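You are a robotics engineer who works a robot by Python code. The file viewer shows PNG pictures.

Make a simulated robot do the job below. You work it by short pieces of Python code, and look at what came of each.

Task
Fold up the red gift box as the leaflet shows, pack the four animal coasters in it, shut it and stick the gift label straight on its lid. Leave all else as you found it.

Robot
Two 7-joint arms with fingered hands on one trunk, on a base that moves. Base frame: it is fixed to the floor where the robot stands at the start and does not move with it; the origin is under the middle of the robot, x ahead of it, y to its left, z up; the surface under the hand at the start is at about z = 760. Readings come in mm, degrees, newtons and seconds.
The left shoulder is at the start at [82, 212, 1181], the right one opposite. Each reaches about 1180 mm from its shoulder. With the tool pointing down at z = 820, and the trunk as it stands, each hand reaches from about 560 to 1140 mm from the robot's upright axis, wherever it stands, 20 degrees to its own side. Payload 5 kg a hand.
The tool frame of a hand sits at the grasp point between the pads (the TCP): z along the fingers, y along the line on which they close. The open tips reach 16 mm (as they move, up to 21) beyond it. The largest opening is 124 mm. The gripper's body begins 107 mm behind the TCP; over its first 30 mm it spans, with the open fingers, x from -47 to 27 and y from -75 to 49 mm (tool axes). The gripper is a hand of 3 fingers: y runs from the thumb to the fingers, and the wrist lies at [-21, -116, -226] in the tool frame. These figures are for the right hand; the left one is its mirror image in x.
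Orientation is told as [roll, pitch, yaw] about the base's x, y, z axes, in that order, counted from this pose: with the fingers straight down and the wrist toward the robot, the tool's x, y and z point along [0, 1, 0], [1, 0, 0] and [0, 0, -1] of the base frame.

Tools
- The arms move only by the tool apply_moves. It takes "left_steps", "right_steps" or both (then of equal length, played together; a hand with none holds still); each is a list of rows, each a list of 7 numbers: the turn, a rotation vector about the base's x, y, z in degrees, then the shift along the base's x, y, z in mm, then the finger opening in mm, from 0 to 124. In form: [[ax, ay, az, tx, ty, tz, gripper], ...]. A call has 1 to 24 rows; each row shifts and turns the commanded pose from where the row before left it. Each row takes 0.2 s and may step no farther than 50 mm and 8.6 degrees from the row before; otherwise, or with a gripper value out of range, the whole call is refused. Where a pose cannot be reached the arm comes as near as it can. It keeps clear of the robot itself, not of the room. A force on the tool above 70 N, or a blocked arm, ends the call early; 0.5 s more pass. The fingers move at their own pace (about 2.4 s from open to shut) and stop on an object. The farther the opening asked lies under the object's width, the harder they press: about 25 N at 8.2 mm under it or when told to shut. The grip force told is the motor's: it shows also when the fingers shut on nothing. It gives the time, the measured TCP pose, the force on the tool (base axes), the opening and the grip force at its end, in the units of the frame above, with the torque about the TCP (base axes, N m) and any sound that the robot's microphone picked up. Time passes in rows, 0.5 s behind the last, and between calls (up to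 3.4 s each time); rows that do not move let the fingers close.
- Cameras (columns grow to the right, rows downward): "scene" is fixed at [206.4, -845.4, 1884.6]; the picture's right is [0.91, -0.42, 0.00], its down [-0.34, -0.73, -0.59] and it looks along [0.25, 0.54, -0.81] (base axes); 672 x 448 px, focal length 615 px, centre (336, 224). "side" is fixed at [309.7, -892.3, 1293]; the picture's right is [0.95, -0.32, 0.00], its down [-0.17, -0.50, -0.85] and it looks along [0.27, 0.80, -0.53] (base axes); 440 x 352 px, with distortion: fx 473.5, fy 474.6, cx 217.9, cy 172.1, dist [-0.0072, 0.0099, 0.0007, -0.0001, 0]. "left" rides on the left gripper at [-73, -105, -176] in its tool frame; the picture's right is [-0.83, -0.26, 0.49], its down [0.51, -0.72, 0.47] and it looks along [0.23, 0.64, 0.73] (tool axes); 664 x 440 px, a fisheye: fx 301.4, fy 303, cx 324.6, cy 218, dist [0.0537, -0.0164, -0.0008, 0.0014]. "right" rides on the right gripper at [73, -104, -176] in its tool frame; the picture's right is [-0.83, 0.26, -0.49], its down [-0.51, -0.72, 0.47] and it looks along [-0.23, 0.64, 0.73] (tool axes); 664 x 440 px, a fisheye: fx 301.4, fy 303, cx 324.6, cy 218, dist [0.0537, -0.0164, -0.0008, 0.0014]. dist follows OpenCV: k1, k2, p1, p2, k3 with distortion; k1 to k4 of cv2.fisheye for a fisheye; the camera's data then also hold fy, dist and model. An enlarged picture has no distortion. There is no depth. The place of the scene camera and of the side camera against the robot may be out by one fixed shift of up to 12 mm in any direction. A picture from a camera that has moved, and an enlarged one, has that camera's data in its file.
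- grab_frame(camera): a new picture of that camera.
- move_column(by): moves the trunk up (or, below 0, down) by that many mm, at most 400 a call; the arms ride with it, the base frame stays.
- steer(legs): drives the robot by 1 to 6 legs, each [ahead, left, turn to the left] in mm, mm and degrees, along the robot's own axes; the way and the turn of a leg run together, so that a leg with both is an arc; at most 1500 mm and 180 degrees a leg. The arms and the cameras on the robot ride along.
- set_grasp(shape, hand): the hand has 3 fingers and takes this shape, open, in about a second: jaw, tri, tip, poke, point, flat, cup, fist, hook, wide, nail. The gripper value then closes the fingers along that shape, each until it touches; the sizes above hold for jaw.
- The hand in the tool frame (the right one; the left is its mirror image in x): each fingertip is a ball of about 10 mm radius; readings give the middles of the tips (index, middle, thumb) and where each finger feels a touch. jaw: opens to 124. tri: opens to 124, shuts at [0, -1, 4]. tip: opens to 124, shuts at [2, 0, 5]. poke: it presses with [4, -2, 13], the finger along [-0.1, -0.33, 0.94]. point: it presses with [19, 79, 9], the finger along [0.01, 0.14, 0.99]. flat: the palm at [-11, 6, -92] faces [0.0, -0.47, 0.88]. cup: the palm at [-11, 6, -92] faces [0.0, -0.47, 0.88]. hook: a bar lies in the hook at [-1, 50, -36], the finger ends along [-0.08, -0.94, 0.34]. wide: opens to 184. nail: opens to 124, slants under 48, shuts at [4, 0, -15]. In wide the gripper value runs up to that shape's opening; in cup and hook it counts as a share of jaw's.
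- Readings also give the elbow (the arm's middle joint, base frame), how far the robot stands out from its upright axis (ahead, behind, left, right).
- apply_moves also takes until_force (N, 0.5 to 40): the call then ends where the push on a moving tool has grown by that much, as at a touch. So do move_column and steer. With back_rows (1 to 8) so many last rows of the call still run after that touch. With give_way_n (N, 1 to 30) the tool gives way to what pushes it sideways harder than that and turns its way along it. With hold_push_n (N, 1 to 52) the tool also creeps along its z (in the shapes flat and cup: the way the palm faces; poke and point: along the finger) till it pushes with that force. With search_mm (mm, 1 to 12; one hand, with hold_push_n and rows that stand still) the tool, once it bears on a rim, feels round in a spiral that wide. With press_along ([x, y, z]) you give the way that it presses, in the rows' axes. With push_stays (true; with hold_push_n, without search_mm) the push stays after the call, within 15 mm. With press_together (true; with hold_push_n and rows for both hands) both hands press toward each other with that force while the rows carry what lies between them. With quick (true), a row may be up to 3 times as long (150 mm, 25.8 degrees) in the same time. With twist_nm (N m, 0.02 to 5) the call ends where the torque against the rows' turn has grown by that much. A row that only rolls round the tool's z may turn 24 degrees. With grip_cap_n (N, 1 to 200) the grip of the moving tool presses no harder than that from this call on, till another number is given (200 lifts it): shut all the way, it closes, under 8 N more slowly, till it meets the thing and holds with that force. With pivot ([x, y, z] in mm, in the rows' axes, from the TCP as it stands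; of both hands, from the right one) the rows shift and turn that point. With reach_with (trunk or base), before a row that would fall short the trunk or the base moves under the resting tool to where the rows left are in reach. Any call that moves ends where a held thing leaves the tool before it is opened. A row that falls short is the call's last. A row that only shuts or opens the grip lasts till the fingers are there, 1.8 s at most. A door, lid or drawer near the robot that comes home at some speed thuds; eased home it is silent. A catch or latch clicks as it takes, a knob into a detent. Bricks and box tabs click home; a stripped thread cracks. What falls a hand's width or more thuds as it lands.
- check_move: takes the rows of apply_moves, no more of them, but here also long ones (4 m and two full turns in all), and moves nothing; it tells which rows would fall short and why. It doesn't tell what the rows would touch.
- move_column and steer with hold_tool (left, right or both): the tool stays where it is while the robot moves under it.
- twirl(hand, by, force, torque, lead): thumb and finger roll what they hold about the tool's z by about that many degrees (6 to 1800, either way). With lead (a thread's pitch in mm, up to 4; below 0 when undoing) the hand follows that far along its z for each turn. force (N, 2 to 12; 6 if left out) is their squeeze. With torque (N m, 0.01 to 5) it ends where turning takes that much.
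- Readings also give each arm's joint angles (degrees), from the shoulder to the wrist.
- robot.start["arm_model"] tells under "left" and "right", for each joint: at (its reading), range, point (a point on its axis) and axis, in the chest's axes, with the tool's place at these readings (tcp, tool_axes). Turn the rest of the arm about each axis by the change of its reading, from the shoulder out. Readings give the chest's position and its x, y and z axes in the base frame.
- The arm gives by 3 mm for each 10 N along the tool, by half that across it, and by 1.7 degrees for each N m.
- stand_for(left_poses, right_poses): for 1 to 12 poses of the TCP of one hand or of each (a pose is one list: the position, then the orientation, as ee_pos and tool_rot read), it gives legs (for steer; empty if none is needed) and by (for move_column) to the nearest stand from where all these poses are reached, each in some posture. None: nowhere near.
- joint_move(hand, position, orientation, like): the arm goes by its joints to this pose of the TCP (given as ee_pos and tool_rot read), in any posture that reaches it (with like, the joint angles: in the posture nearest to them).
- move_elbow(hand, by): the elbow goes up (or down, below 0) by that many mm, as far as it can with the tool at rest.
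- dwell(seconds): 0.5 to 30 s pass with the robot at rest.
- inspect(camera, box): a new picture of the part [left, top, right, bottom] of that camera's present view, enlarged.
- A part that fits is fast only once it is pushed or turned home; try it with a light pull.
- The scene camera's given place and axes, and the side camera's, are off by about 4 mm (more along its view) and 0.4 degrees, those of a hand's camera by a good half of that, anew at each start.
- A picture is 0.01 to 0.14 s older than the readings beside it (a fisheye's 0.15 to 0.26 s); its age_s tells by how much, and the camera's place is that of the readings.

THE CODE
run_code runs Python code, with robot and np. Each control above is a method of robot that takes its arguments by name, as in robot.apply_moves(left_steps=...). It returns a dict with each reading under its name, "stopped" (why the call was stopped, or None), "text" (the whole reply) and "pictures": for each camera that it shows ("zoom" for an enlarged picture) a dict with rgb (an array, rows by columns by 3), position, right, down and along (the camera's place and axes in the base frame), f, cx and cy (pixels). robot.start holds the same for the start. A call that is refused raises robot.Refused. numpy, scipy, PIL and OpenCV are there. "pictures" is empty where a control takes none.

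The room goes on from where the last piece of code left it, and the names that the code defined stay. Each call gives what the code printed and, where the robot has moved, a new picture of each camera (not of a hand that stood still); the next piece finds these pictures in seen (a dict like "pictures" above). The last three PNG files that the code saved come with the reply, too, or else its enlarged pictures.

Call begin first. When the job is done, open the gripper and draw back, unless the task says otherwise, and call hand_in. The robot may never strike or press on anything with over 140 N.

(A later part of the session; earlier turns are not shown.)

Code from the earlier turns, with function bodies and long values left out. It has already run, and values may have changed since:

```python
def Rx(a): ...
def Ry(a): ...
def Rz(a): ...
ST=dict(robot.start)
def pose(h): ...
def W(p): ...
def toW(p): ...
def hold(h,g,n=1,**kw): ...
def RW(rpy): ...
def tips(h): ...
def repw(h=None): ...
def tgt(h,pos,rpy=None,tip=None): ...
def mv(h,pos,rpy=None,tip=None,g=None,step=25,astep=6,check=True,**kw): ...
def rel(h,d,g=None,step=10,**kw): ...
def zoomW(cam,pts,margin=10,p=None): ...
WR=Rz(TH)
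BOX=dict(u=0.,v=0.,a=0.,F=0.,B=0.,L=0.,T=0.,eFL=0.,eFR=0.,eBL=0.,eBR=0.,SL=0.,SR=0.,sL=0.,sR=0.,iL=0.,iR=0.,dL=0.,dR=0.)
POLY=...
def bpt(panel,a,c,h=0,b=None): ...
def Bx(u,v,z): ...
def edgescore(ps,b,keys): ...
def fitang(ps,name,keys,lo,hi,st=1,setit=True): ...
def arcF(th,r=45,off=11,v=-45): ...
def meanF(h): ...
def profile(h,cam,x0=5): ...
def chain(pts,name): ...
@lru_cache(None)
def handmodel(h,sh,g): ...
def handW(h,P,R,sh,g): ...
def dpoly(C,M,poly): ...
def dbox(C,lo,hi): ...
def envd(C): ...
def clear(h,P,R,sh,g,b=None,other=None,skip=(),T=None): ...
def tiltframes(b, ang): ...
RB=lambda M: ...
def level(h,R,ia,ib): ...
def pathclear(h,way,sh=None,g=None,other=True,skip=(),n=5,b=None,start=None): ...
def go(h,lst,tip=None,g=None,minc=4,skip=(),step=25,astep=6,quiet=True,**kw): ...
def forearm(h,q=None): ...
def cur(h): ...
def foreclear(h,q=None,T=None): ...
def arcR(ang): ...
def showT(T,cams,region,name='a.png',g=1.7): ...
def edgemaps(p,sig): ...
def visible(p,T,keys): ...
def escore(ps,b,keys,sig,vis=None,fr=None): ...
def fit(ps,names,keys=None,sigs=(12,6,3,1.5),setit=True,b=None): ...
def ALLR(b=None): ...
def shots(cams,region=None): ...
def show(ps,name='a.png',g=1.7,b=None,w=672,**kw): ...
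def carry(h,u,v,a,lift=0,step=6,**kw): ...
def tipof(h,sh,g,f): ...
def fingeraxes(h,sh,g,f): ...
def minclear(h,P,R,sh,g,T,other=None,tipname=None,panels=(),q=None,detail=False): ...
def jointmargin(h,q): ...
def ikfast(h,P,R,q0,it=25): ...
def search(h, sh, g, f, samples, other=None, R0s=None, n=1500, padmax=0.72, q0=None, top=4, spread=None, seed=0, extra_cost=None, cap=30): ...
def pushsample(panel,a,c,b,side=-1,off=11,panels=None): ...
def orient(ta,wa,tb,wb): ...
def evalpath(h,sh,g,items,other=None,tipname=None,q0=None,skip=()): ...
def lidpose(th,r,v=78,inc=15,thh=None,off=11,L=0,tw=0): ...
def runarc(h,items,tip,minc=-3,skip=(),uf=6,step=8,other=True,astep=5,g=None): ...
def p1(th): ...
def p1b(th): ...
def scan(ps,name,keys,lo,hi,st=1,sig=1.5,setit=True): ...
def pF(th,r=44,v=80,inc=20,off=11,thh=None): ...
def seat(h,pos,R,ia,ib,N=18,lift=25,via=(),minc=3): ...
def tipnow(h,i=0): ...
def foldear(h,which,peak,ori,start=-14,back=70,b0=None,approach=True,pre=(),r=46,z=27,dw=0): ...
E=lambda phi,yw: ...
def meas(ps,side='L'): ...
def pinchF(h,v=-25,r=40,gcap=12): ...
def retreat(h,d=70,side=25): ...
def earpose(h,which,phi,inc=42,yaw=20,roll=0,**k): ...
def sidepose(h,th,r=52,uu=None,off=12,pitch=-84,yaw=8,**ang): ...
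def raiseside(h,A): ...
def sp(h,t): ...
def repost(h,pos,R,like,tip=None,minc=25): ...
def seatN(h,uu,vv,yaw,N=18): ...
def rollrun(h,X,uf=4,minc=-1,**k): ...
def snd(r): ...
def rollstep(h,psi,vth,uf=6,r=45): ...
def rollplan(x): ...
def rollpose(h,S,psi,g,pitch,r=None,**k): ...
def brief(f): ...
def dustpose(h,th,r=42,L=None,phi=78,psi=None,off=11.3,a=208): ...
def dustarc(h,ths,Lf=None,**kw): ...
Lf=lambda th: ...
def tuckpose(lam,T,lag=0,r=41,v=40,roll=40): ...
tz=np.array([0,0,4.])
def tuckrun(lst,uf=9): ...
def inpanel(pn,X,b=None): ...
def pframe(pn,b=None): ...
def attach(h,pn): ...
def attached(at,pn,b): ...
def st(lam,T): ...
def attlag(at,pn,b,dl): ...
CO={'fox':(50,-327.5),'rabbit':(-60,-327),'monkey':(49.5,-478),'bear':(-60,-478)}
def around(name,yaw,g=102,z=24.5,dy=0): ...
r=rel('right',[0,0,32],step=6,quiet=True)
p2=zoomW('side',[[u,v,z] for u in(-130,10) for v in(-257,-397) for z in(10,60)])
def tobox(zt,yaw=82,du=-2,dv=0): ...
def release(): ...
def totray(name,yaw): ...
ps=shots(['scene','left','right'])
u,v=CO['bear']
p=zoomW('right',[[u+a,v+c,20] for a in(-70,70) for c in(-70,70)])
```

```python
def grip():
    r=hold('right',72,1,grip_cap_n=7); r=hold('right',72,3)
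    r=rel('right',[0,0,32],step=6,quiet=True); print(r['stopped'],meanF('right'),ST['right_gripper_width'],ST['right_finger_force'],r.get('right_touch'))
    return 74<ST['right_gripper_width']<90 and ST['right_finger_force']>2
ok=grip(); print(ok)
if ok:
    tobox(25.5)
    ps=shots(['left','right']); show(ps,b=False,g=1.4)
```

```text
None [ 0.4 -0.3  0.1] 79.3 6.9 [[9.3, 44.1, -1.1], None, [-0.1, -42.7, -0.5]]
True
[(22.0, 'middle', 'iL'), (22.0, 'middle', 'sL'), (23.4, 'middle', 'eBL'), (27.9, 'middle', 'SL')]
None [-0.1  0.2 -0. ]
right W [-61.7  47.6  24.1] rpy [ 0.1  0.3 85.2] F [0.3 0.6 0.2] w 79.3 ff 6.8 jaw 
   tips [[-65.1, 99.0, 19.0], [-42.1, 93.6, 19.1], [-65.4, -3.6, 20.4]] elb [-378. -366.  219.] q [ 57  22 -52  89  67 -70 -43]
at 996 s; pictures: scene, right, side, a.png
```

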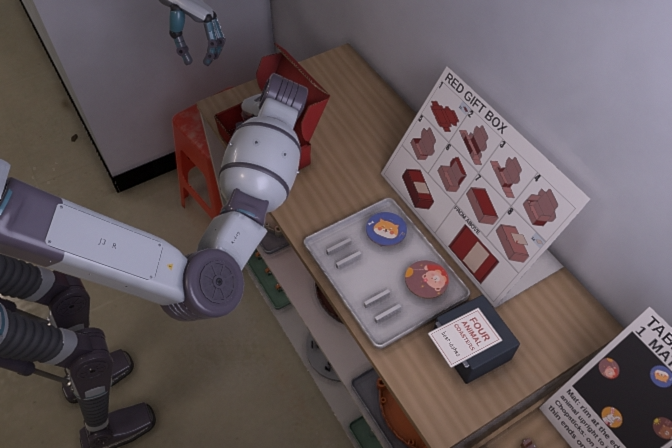

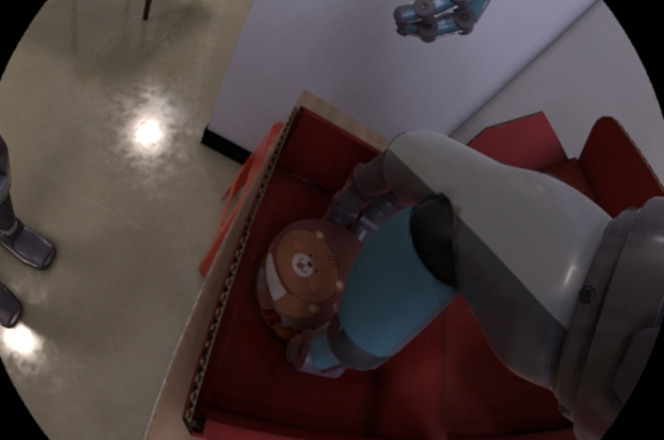

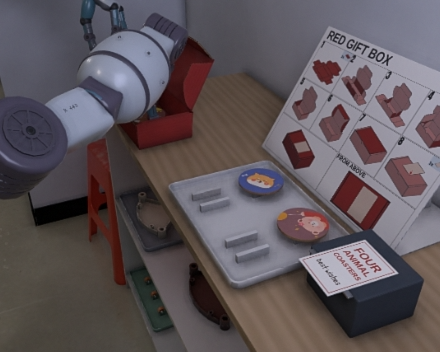

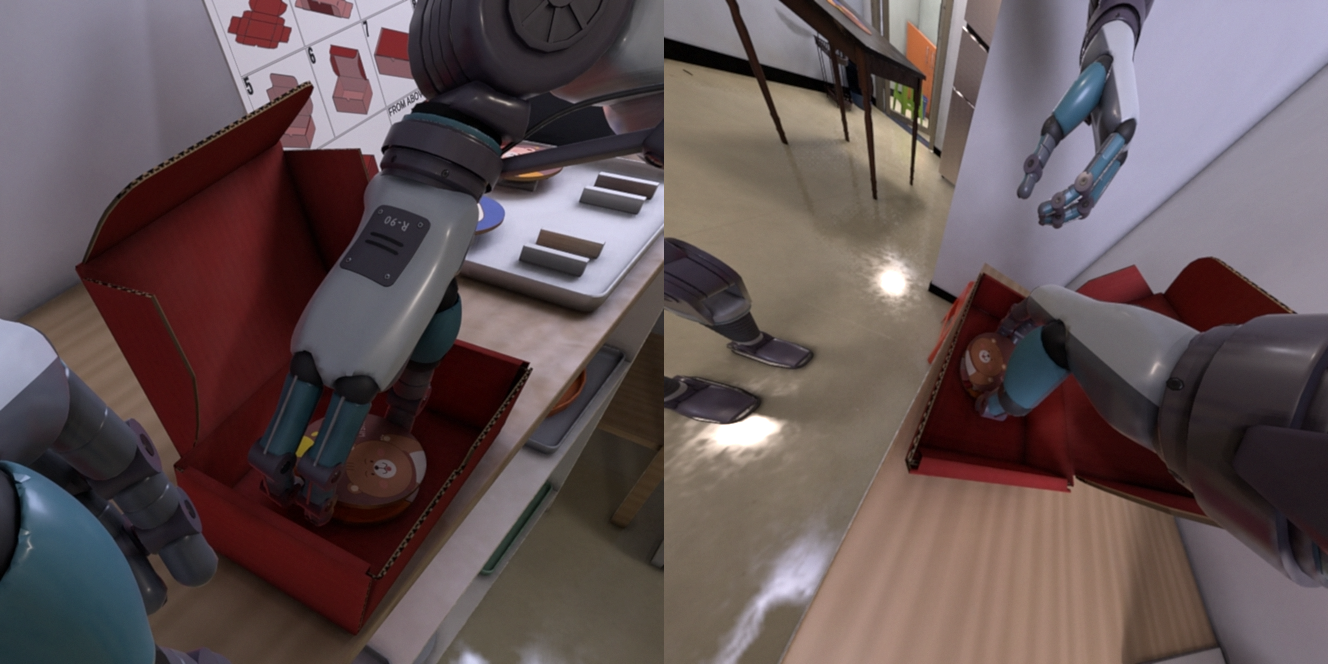

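```python
rel('right',[0,0,-2],step=2,until_force=2,quiet=True)
release()
ps=shots(['left'])
totray('fox',59)
around('fox',59,g=98,z=22.5,dy=-2)
u,v=CO['fox']
p=zoomW('right',[[u+a,v+c,20] for a in(-70,70) for c in(-70,70)])
p2=zoomW('left',[[u+a,v+c,20] for a in(-70,70) for c in(-70,70)])
show([ps[0],p,p2],b=False,g=1.4)
```

```text
{}
{}
None [-0.   0.  -0.3]
right W [  49.4 -330.7   21.5] rpy [-0.1  0.2 58.9] F [-0.5 -0.5  0. ] w 99.3 ff 0.1 jaw 
   tips [[72.0, -277.3, 16.3], [93.3, -288.8, 16.0], [18.5, -381.5, 17.5]] elb [-429. -503.  276.] q [ 55  40 -36  72  79 -65 -54]
at 1008 s; pictures: scene, right, side, a.png
```

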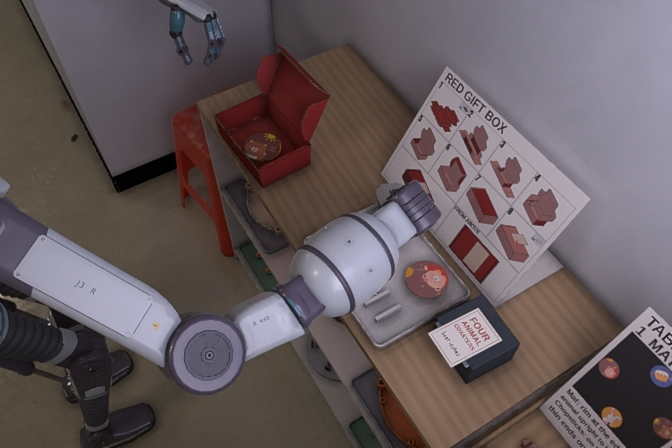

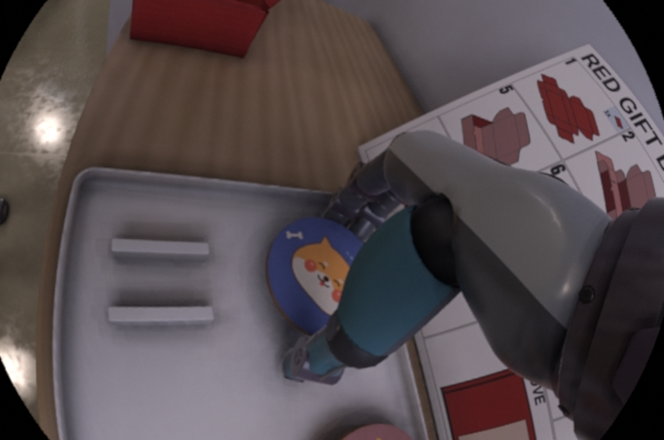

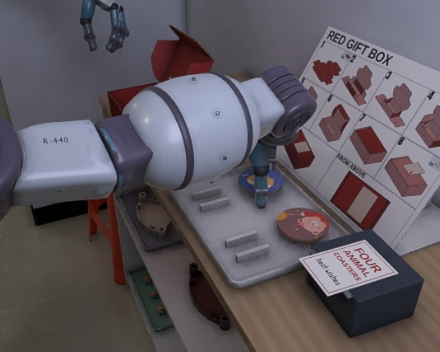

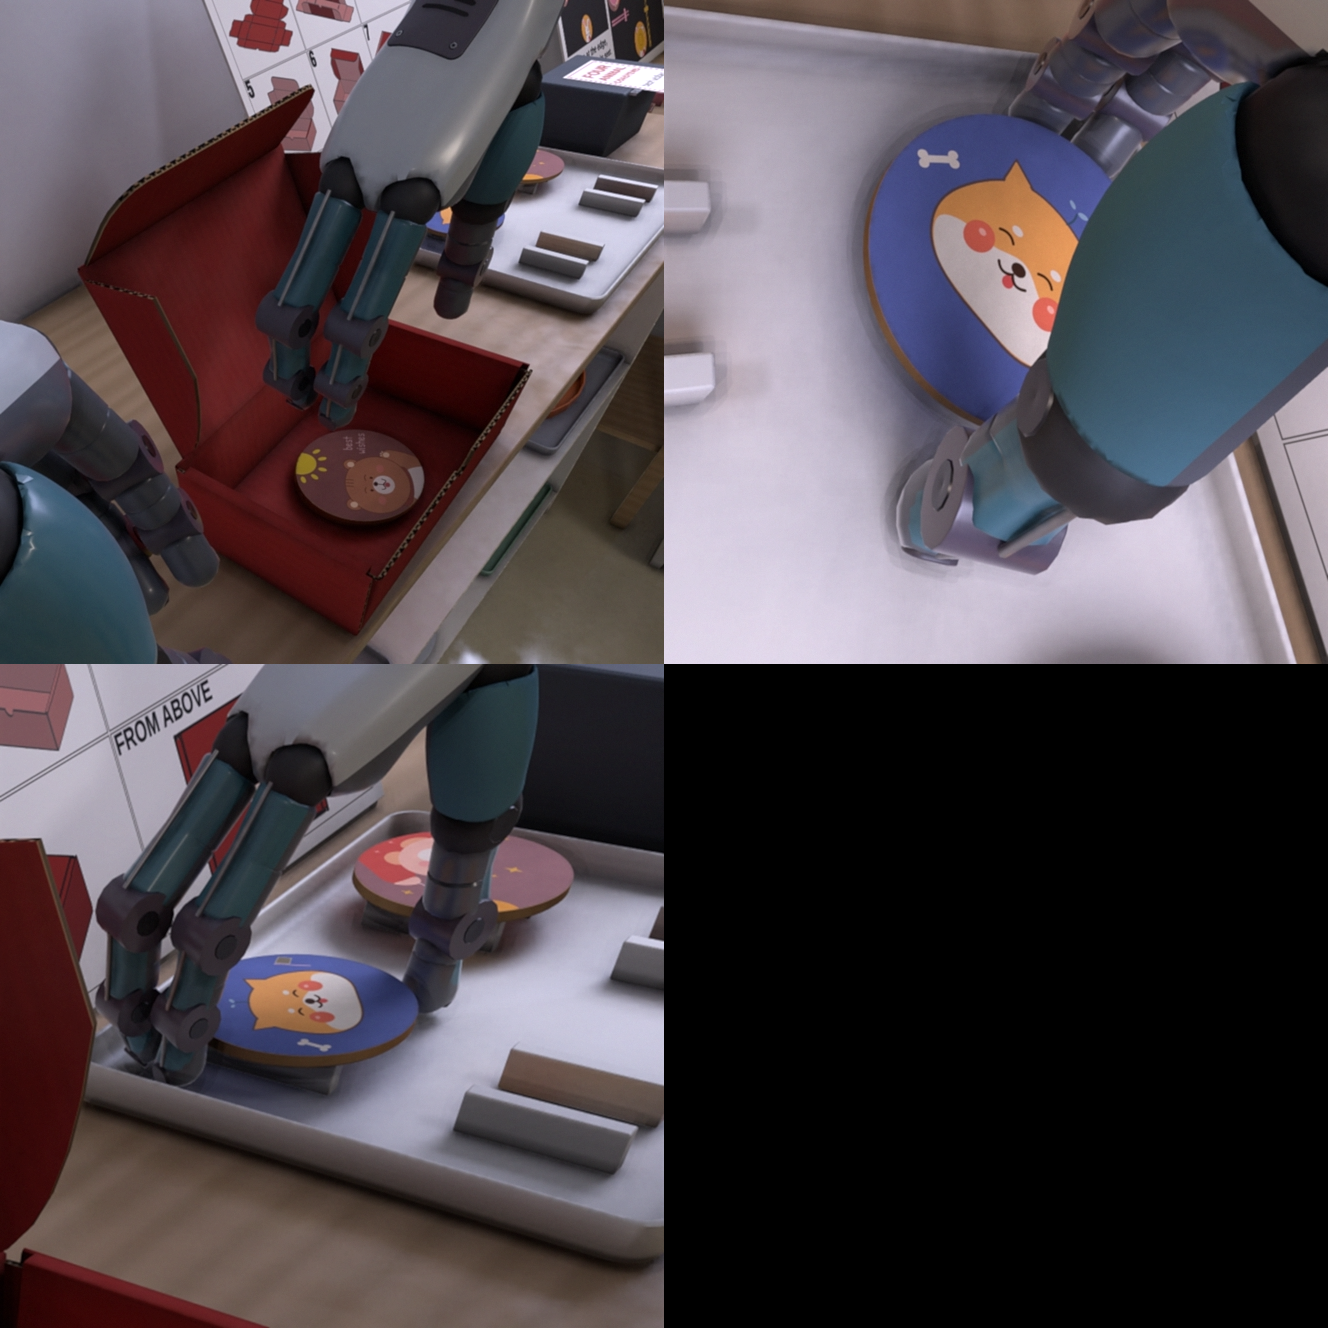

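```python
ok=grip(); print(ok)
if ok:
    tobox(27.5)
    pa=shots(['left'])[0]
    print(ST['right_gripper_width'],ST['right_finger_force'])
    release()
    pb=shots(['left'])[0]
    totray('monkey',68)
    around('monkey',68,g=100,z=22.5,dy=0)
    u,v=CO['monkey']
    p=zoomW('right',[[u+a,v+c,20] for a in(-70,70) for c in(-70,70)])
    p2=zoomW('left',[[u+a,v+c,20] for a in(-70,70) for c in(-70,70)])
    show([pa,pb,p,p2],b=False,g=1.4)
```

```text
None [-0.2 -0.2  0.1] 77.5 7.2 [[8.1, 44.1, -2.7], [-12.8, 42.3, -3.8], [1.7, -44.2, -1.3]]
True
[(22.3, 'middle', 'iL'), (22.3, 'middle', 'sL'), (23.8, 'middle', 'eBL'), (28.3, 'middle', 'SL')]
None [ 0.   0.  -0.4]
right W [-61.1  46.9  28.9] rpy [-0.1  0.  85.2] F [ 0.8 -0.7 -0.8] w 80.0 ff 6.9 jaw 
   tips [[-65.7, 97.8, 23.1], [-41.6, 90.7, 23.9], [-65.1, -4.2, 25.2]] elb [-376. -369.  220.] q [ 57  22 -52  89  67 -70 -42]
80.0 6.9
{}
{}
None [ 0.  -0.2 -0. ]
right W [  49.6 -476.8   21.9] rpy [ 0.1  0.  68. ] F [ 0.9  0.5 -0.5] w 102.9 ff 0.1 jaw 
   tips [[63.9, -417.4, 17.1], [86.6, -427.4, 16.8], [26.6, -533.2, 18.3]] elb [-406. -515.  310.] q [ 62  42 -33  52  88 -77 -81]
at 1035 s; pictures: scene, right, side, a.png
```

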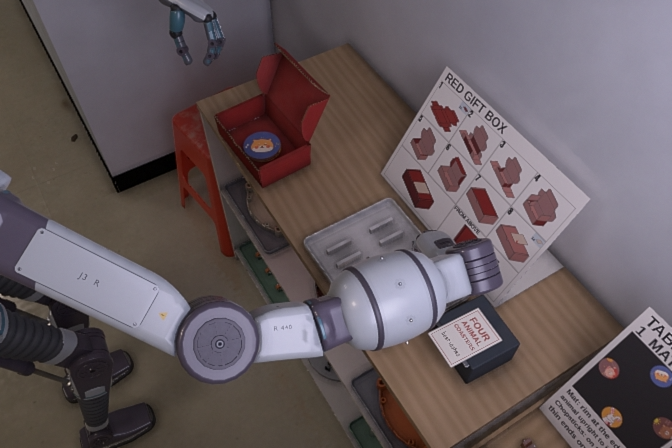

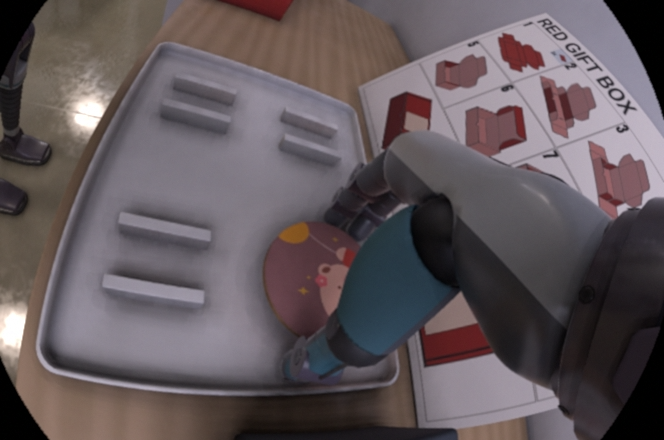

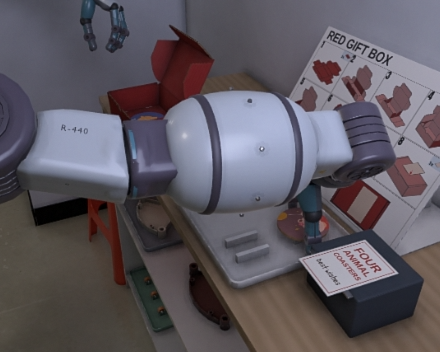

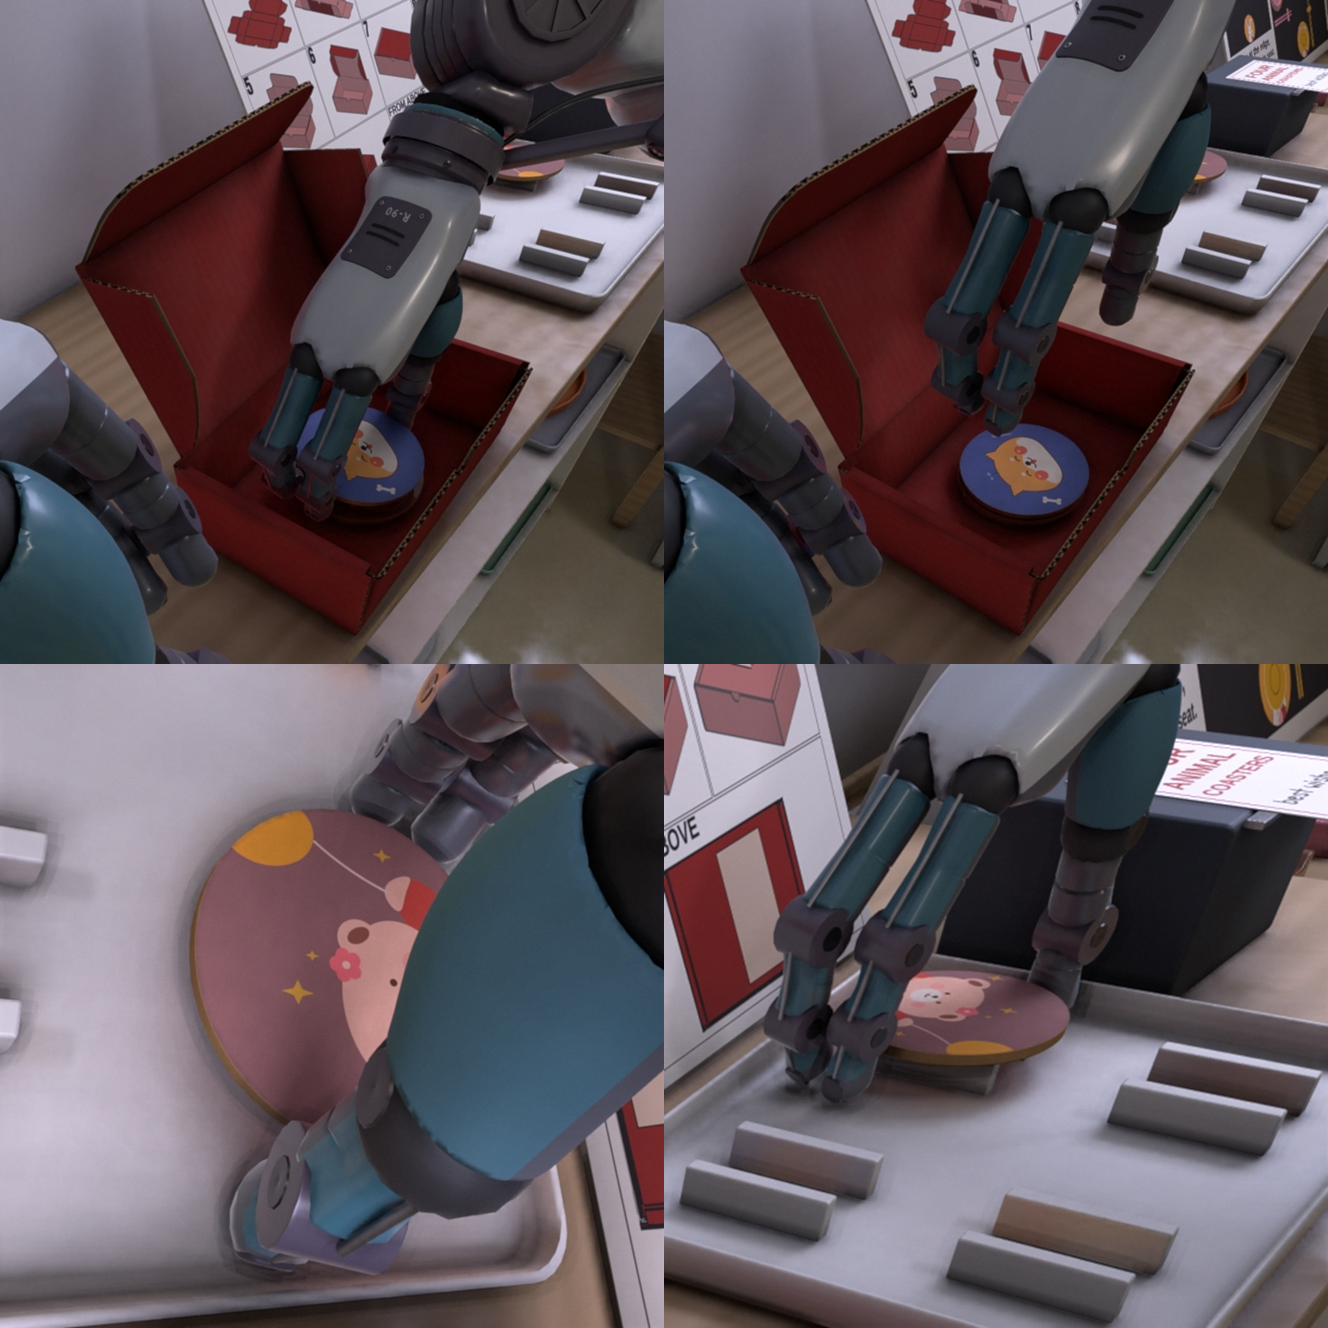

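```python
ok=grip(); print(ok)
if ok:
    tobox(31.5)
    print(ST['right_gripper_width'],ST['right_finger_force'])
    release()
    P,R=pose('right')
    go('right',[(Bx(-40,-130,135),R),([-90,-230,150],RW([0,0,45]))],minc=6)
    ps=shots(['scene','side','left','right'])
    fit(ps,['u','v','a','B','L','T','dL','dR','F'],sigs=(3,1.5))
    show(ps)
```

```text
None [ 0.2 -0.2 -0.4] 76.8 6.7 [[7.9, 45.7, -3.2], [-13.1, 40.9, -3.9], [0.4, -43.3, -0.7]]
True
[(22.9, 'middle', 'iL'), (22.9, 'middle', 'sL'), (24.2, 'middle', 'eBL'), (28.8, 'middle', 'SL')]
None [-0.   0.1 -0.2]
right W [-61.4  46.3  33. ] rpy [ 0.1 -0.1 84.9] F [0.4 1.1 0. ] w 75.7 ff 7.4 jaw 
   tips [[-64.3, 96.2, 28.1], [-41.4, 88.6, 29.5], [-66.5, -4.4, 28.5]] elb [-373. -369.  220.] q [ 57  23 -52  90  68 -69 -42]
75.7 7.4
{}
{}
fit {'u': -59.2, 'v': 49.2, 'a': 3.1, 'B': 85.2, 'L': -24.0, 'T': 72.3, 'dL': 88.8, 'dR': 86.1, 'F': 88.0} score 2843
at 1058 s; pictures: scene, right, side, a.png
```

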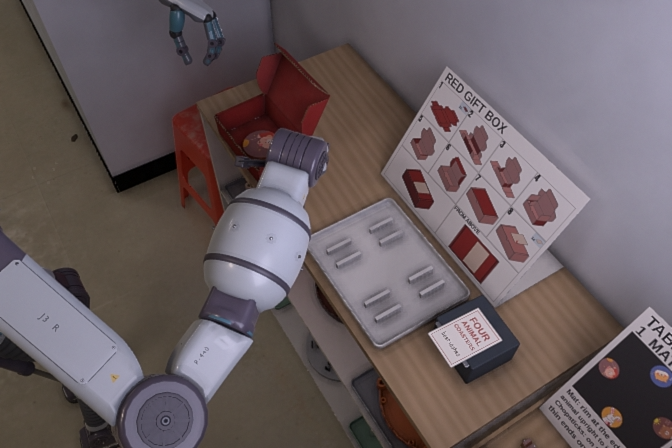

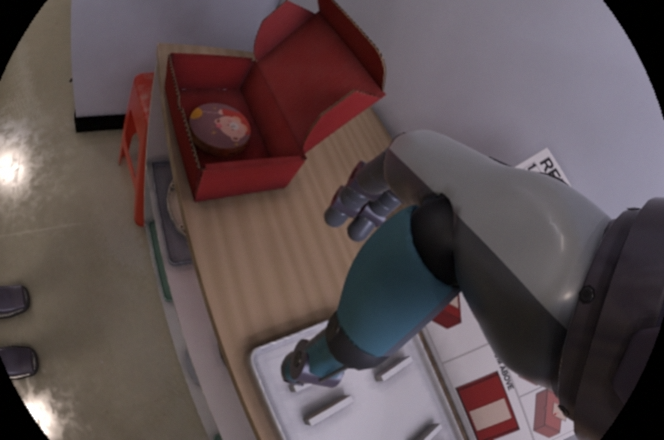

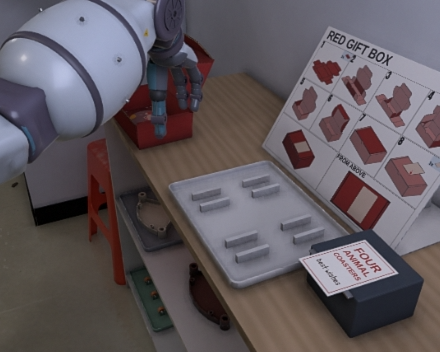

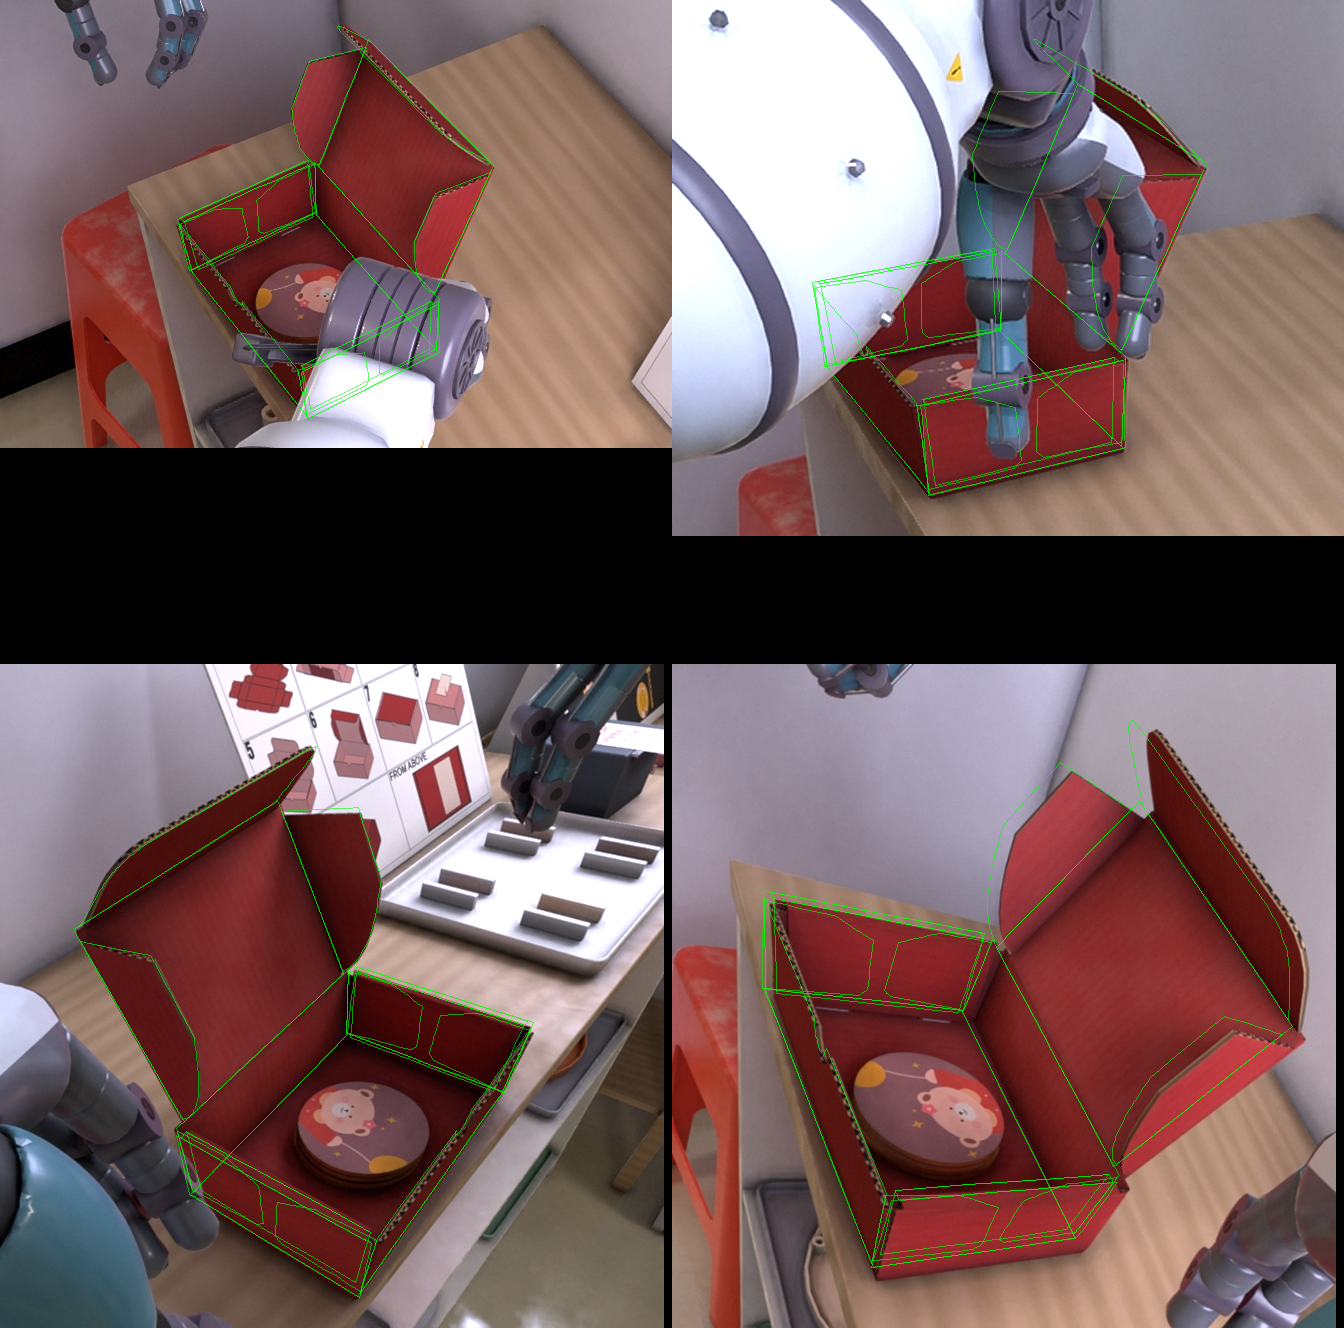

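```python
ps=shots(['scene','side','left','right'])
fit(ps,['u','v','a','B','L','T','dL','dR','F'],sigs=(3,1.5))
for g in (184,160,140,130):
    print(g,[np.round(tipof('left','wide',g,f),1).tolist() for f in 'imt'])
for roll in (55,65):
  for z in (26,30):
    R=RB(Rx(-roll)); g=138
    tw=(tipof('left','wide',g,'i')+tipof('left','wide',g,'m'))/4+tipof('left','wide',g,'t')/2
    P,R=tgt('left',Bx(0,88,z),R,tw)
    res=ikfast('left',P,R,np.array([24,21,14,93,92,-64,12.]))
    print(roll,z,np.round(res[0]),round(res[1],1),clear('left',P,R,'wide',g)[:9],foreclear('left',res[0])[:1])
    print('   ',[np.round(toW(P+R@tipof('left','wide',g,f))-[BOX['u'],BOX['v'],0]).tolist() for f in 'imt'])
```

```text
fit {'u': -59.0, 'v': 49.3, 'a': 3.1, 'B': 85.4, 'L': -24.3, 'T': 72.4, 'dL': 89.0, 'dR': 86.0, 'F': 87.9} score 2837
184 [[-9.0, 101.0, -18.0], [16.0, 102.0, -18.0], [-0.0, -103.0, -18.0]]
160 [[-9.0, 89.0, -9.2], [16.0, 90.0, -8.8], [-0.0, -90.6, -10.0]]
140 [[-9.0, 79.0, -1.9], [16.0, 80.0, -1.1], [-0.0, -80.3, -3.3]]
130 [[-9.0, 74.0, 1.8], [16.0, 75.0, 2.7], [-0.0, -75.1, 0.0]]
55 26 [ 17.  17.  -1. 101.  62. -53.  16.] 0.0 [(-12.5, 'index', 'eBL'), (-12.5, 'thumb', 'SL'), (-12.3, 'index', 'SL'), (-11.3, 'index', 'B'), (-10.3, 'thumb', 'F'), (-10.3, 'thumb', 'eFL'), (-7.2, 'index', 'iL'), (-5.6, 'index', 'sL'), (-4.9, 'thumb', 'iL')] [(121, 'table')]
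    [[74.0, 85.0, 34.0], [74.0, 99.0, 14.0], [-83.0, 83.0, 28.0]]
55 30 [ 17.  17.  -1. 102.  61. -53.  16.] 0.0 [(-12.6, 'thumb', 'SL'), (-12.5, 'index', 'eBL'), (-12.4, 'index', 'SL'), (-11.2, 'index', 'B'), (-10.4, 'thumb', 'F'), (-10.4, 'thumb', 'eFL'), (-7.8, 'index', 'sL'), (-7.4, 'index', 'iL'), (-5.2, 'thumb', 'iL')] [(124, 'table')]
    [[74.0, 85.0, 38.0], [74.0, 99.0, 18.0], [-83.0, 83.0, 32.0]]
65 26 [ 17.  14.   3.  96.  74. -53.   8.] 0.0 [(-11.5, 'index', 'SL'), (-10.7, 'index', 'B'), (-9.8, 'thumb', 'SL'), (-9.3, 'index', 'eBL'), (-9.3, 'thumb', 'F'), (-9.3, 'thumb', 'eFL'), (-5.0, 'index', 'iL'), (-4.4, 'ttip', 'F'), (-3.9, 'thumb', 'iL')] [(103, 'table')]
    [[74.0, 87.0, 35.0], [74.0, 97.0, 13.0], [-83.0, 84.0, 28.0]]
65 30 [ 17.  14.   3.  97.  74. -53.   9.] 0.0 [(-11.4, 'index', 'SL'), (-11.1, 'index', 'B'), (-9.8, 'thumb', 'SL'), (-9.5, 'index', 'eBL'), (-9.4, 'thumb', 'F'), (-9.4, 'thumb', 'eFL'), (-5.2, 'index', 'iL'), (-4.6, 'ttip', 'F'), (-4.2, 'thumb', 'iL')] [(105, 'table')]
    [[74.0, 87.0, 39.0], [74.0, 97.0, 17.0], [-83.0, 84.0, 32.0]]
at 1058 s; pictures: a.png
```

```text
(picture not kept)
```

```python
POLY['T']=np.array([[261,93],[295,93],[306,90],[314,82],[317,71],[317,-71],[314,-82],[306,-90],[295,-93],[261,-93]],float)
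def lidpush(lam,pitch,g,a=238,v=0,T=None,off=11.5):
    b=st(lam,BOX['T'] if T is None else T)
    tpp=(tipof('right','jaw',g,'i')+tipof('right','jaw',g,'m'))/2
    P,R=tgt('right',bpt('L',a,v,-off,b),RB(Ry(-pitch)),tpp)
    return P,R,b
best=[]
for uu in (-35,-28,-20):
  for z in (35,45):
    for pit in (10,20,30,40):
        R=RB(Ry(-pit)@Rz(-90)); P,R=tgt('left',Bx(uu,104.5,z),R,tz)
        c0=[x for x in clear('left',P,R,'jaw',26) if x[2] not in('SL','iL','sL','eFL','eBL')][0]
        lm=None
        for lam in range(0,60,2):
            c=[x for x in clear('left',P,R,'jaw',6,b=st(lam,72)) if x[2] in('L','T','dL')][0]
            if c[0]<6: break
            lm=lam
        best.append((uu,z,pit,c0,lm,c))
for x in best: print(x)
q=np.array([28,15,-31,114,2,-80,26.])
R=RB(Ry(-25)@Rz(-90)); P,R=tgt('left',Bx(-22,104.5,42),R,tz); oth=handW('left',P,R,'jaw',6)
print(ikfast('left',P,R,np.array([44,29,-39,101,62,-69,-56.])))
for lam,pit in [(-45,-5),(-29,-5),(-10,0),(10,0),(25,5),(40,12),(55,22)]:
    P,R,b=lidpush(lam,pit,70)
    if lam<-29: b=st(-29,72)
    res=ikfast('right',P,R,q); q=res[0]
    print(lam,np.round(toW(P)),np.round(q),round(res[1],1),clear('right',P,R,'jaw',70,b=b,other=oth)[:5])
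```

```text
(-35, 35, 10, (5.7, 'index', 'F'), 24, (4.9, 'palm', 'T'))
(-35, 35, 20, (-0.5, 'index', 'F'), 28, (5.3, 'palm', 'T'))
(-35, 35, 30, (-8.2, 'index', 'F'), 34, (5.8, 'palm', 'T'))
(-35, 35, 40, (-11.9, 'index', 'F'), 42, (4.1, 'palm', 'T'))
(-35, 45, 10, (8.2, 'index', 'F'), 20, (5.6, 'palm', 'T'))
(-35, 45, 20, (3.3, 'index', 'F'), 26, (3.5, 'palm', 'T'))
(-35, 45, 30, (-2.6, 'index', 'F'), 32, (4.9, 'palm', 'T'))
(-35, 45, 40, (-8.8, 'index', 'F'), 40, (5.3, 'middle', 'T'))
(-28, 35, 10, (12.6, 'index', 'F'), 14, (5.4, 'palm', 'dL'))
(-28, 35, 20, (5.5, 'index', 'F'), 28, (2.5, 'palm', 'T'))
(-28, 35, 30, (-1.9, 'index', 'F'), 34, (1.3, 'palm', 'T'))
(-28, 35, 40, (-10.1, 'index', 'F'), 40, (2.9, 'palm', 'T'))
(-28, 45, 10, (14.9, 'index', 'F'), 20, (3.0, 'palm', 'T'))
(-28, 45, 20, (9.6, 'index', 'F'), 24, (4.0, 'palm', 'T'))
(-28, 45, 30, (3.4, 'index', 'F'), 30, (4.7, 'palm', 'T'))
(-28, 45, 40, (-3.8, 'index', 'F'), 38, (2.4, 'palm', 'T'))
(-20, 35, 10, (20.5, 'index', 'F'), 10, (3.3, 'palm', 'dL'))
(-20, 35, 20, (12.9, 'index', 'F'), 26, (4.5, 'palm', 'T'))
(-20, 35, 30, (4.5, 'index', 'F'), 32, (1.8, 'palm', 'T'))
(-20, 35, 40, (-3.9, 'index', 'F'), 38, (2.7, 'palm', 'T'))
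(-20, 45, 10, (22.7, 'index', 'F'), 10, (5.1, 'palm', 'dL'))
(-20, 45, 20, (16.8, 'index', 'F'), 22, (5.1, 'palm', 'T'))
(-20, 45, 30, (9.8, 'index', 'F'), 28, (4.8, 'palm', 'T'))
(-20, 45, 40, (2.4, 'index', 'F'), 36, (0.8, 'palm', 'T'))
(array([ 33.7,  42.3, -31.5, 111.7,  59.1, -57.7, -59.1]), np.float64(0.001034064959260895))
-45 [ 53.  59. 141.] [ 53.  -0. -32.  91.   3. -92.  28.] 0.0 [(2.2, 'thumb', 'T'), (21.9, 'index', 'L'), (21.9, 'index', 'T'), (29.7, 'itip', 'L'), (29.8, 'palm', 'T')]
-29 [ 30.  58. 161.] [ 53.   1. -33.  96.   4. -96.  29.] 0.0 [(-2.5, 'index', 'L'), (-2.5, 'index', 'T'), (0.4, 'itip', 'L'), (1.0, 'mtip', 'L'), (3.5, 'middle', 'L')]
-10 [ -2.  56. 173.] [ 50.   4. -35. 104.   2. -96.  32.] 0.0 [(0.5, 'itip', 'L'), (0.9, 'mtip', 'L'), (3.1, 'index', 'L'), (3.1, 'index', 'T'), (8.6, 'middle', 'L')]
10 [-40.  54. 177.] [ 47.   5. -37. 110.   2. -99.  34.] 0.0 [(0.7, 'itip', 'L'), (0.7, 'mtip', 'L'), (8.3, 'index', 'L'), (10.2, 'thumb', 'T'), (10.8, 'index', 'T')]
25 [-68.  52. 167.] [ 43.   8. -40. 116.  -3. -95.  36.] 0.0 [(0.7, 'itip', 'L'), (0.7, 'mtip', 'L'), (6.9, 'ttip', 'T'), (8.3, 'thumb', 'T'), (10.3, 'index', 'L')]
40 [-93.  51. 149.] [ 38.  11. -43. 120. -10. -89.  39.] 0.0 [(0.6, 'mtip', 'L'), (0.8, 'itip', 'L'), (3.6, 'ttip', 'T'), (11.7, 'index', 'L'), (12.4, 'thumb', 'T')]
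55 [-113.   50.  123.] [ 31.  15. -47. 122. -22. -77.  45.] 0.0 [(0.5, 'mtip', 'L'), (0.9, 'itip', 'L'), (3.6, 'ttip', 'T'), (12.4, 'index', 'L'), (14.5, 'itip', 'T')]
at 1058 s; pictures: none, as the robot has not moved
```

```python
RLp=RB(Ry(-28)@Rz(-90))
repost('left',Bx(-70,190,170),RLp,[34,42,-31,112,59,-58,-59])
zt=WR.T@RLp[:,2]
pp=Bx(-21,104.5,40)
go('left',[(pp-zt*75,RLp)],tip=tz,g=30,minc=8)
ps=shots(['scene','side','left','right'])
fit(ps,['u','v','a','B','L','T','dL','dR','F'],sigs=(3,1.5))
RLp=RB(Ry(-28)@Rz(-90)); pp=Bx(-21,104.5,40)
go('left',[(pp,RLp)],tip=tz,g=30,minc=3,step=10,until_force=2.5)
print(tips('left'))
ps=shots(['scene','side','left','right'])
show(ps)
```

```text
posture [ 27.  58. -19. 126.  70. -58. -56.] e 0.0 (76.22294200753072, 'middle', 'dL')
left W [-138.6  234.1  169.2] rpy [ 27.9   0.  -86.7] F [-0.8  0.3  0.2] w 27.0 ff 0.1 jaw 
   tips [[-142.5, 210.8, 160.8], [-120.5, 212.4, 171.8], [-138.0, 257.8, 166.3]] elb [-568.  623.  309.] q [ 28  59 -20 126  70 -57 -55]
fit {'u': -61.0, 'v': 48.5, 'a': 2.9, 'B': 83.5, 'L': -21.8, 'T': 69.7, 'dL': 86.8, 'dR': 83.7, 'F': 87.5} score 2896
[[-95.1 125.1  35.6]
 [-72.9 126.1  48.3]
 [-89.6 176.2  42.9]]
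at 1068 s; pictures: scene, left, side, a.png
```

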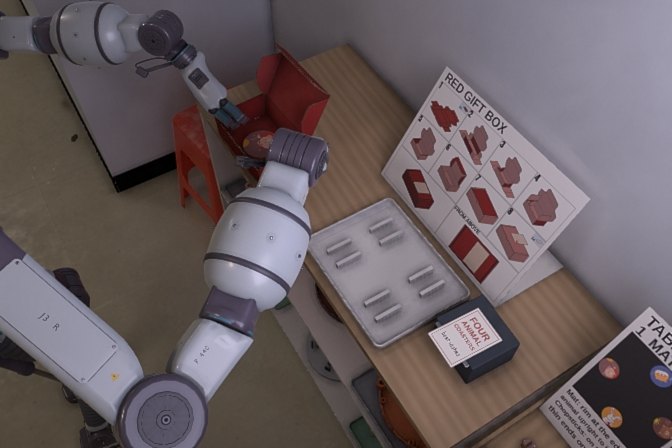

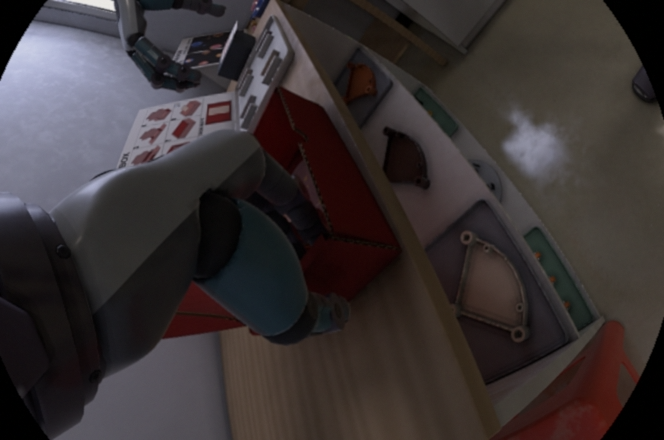

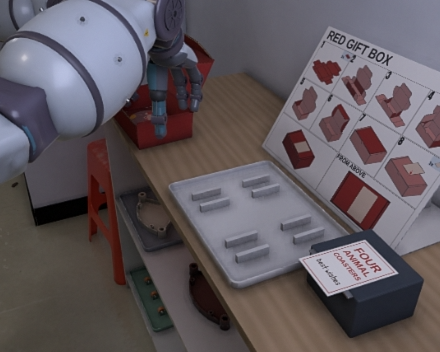

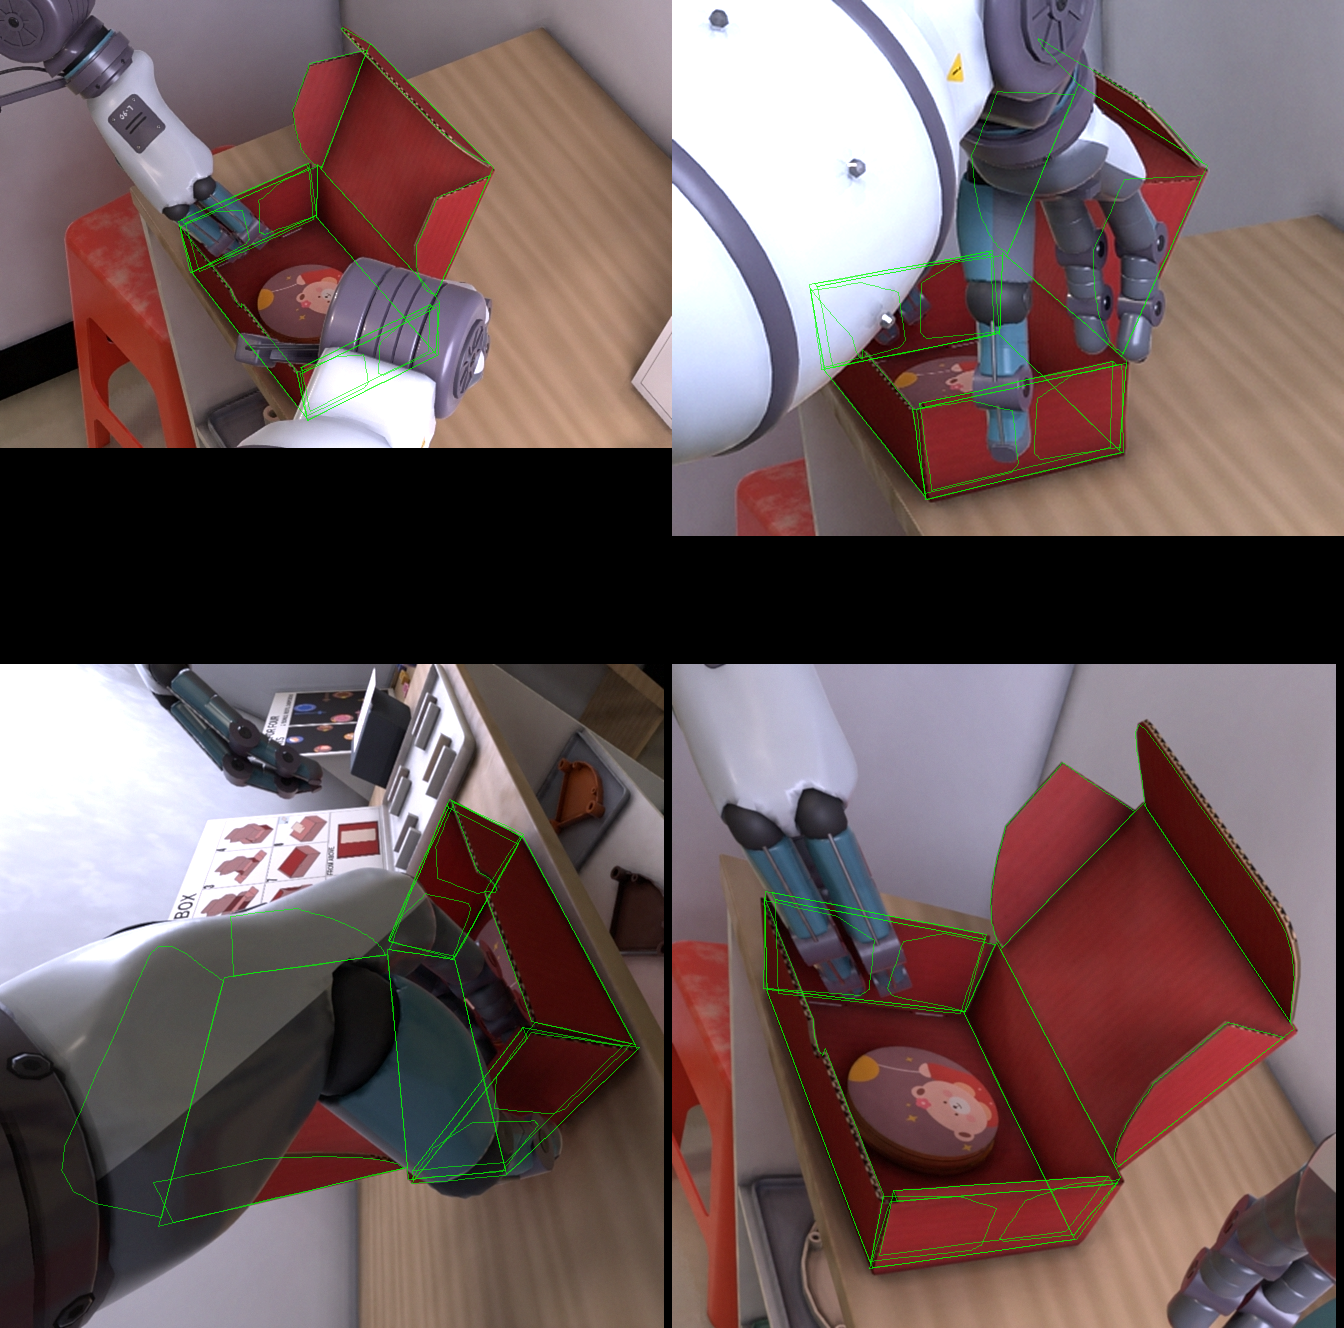

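```python
r=hold('left',0,1,grip_cap_n=12); r=hold('left',0,3); repw('left'); print(snd(r))
ps=shots(['scene','side','right'])
fit(ps,['u','v','a','B','L','T'],sigs=(3,1.5))
lam0=BOX['B']+BOX['L']-90; print(lam0)
GP=90
P,R,b=lidpush(lam0,0,GP,a=242,off=22)
Pw=toW(P)
go('right',[([-70,-170,230],RW([0,0,30])),(Bx(20,-40,275),RB(Rz(5))),(Pw+[0,0,95],R)],g=GP,minc=8)
go('right',[(Pw,R)],g=GP,minc=3,step=12,until_force=2.5)
repw('right')
ps=shots(['scene','side','left','right'])
show(ps)
```

```text
left W [-89.1 150.7  43.2] rpy [ 28.    0.1 -87.4] F [ 0.   0.4 -0.4] w 5.9 ff 11.8 jaw 
   tips [[-93.9, 139.4, 34.5], [-72.7, 139.2, 45.7], [-88.3, 164.2, 40.9]] elb [-534.  530.  217.] q [ 33  43 -32 113  57 -54 -60]
{'left_touch': [[-9.3, 3.9, 5.1], [16.3, 3.9, 5.7], [0.2, -6.2, 3.2]]}
fit {'u': -59.6, 'v': 48.2, 'a': 3.1, 'B': 83.3, 'L': -20.3, 'T': 67.3} score 2151
-26.974661703570277
Traceback (most recent call last):
  File "code139", line 9, in <module>
    go('right',[(Pw,R)],g=GP,minc=3,step=12,until_force=2.5)
    ~~^^^^^^^^^^^^^^^^^^^^^^^^^^^^^^^^^^^^^^^^^^^^^^^^^^^^^^
  File "code42", line 18, in go
    if c[0][0]<minc: raise RuntimeError('clearance '+str(c))
                     ^^^^^^^^^^^^^^^^^^^^^^^^^^^^^^^^^^^^^^^
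RuntimeError: clearance [(0.9, 'index', 'L'), (0.9, 'index', 'T'), (0.9, 'itip', 'L'), (0.9, 'itip', 'T'), (1.5, 'mtip', 'L')]
at 1074 s; pictures: scene, right, left, side, a.png
```

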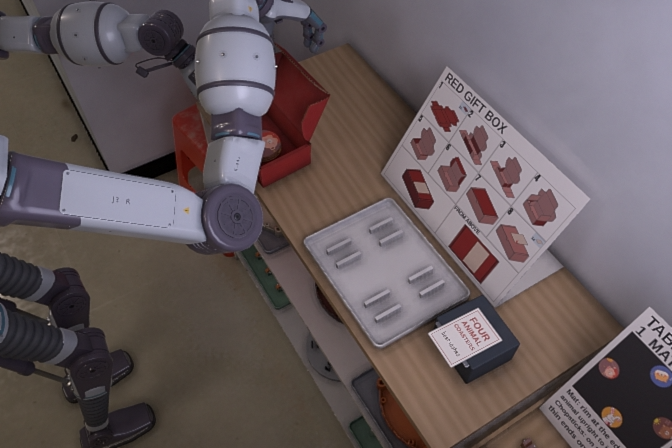

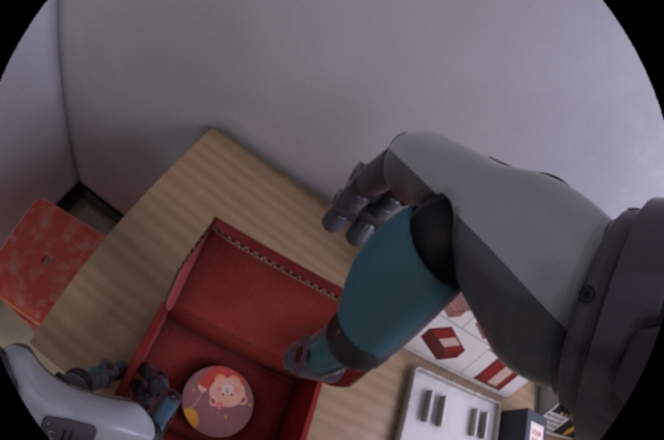

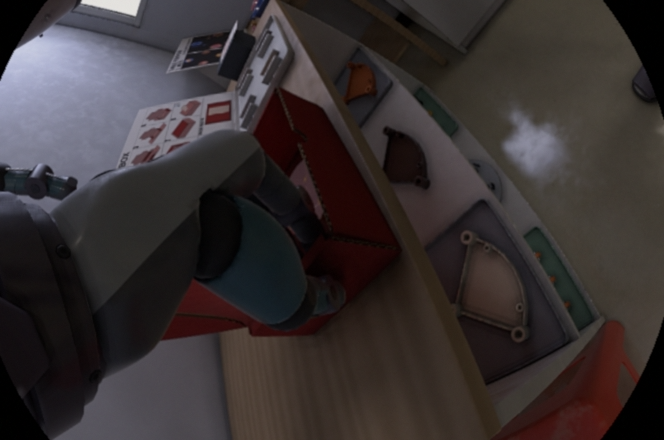

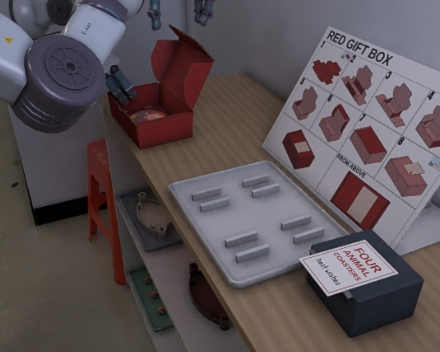

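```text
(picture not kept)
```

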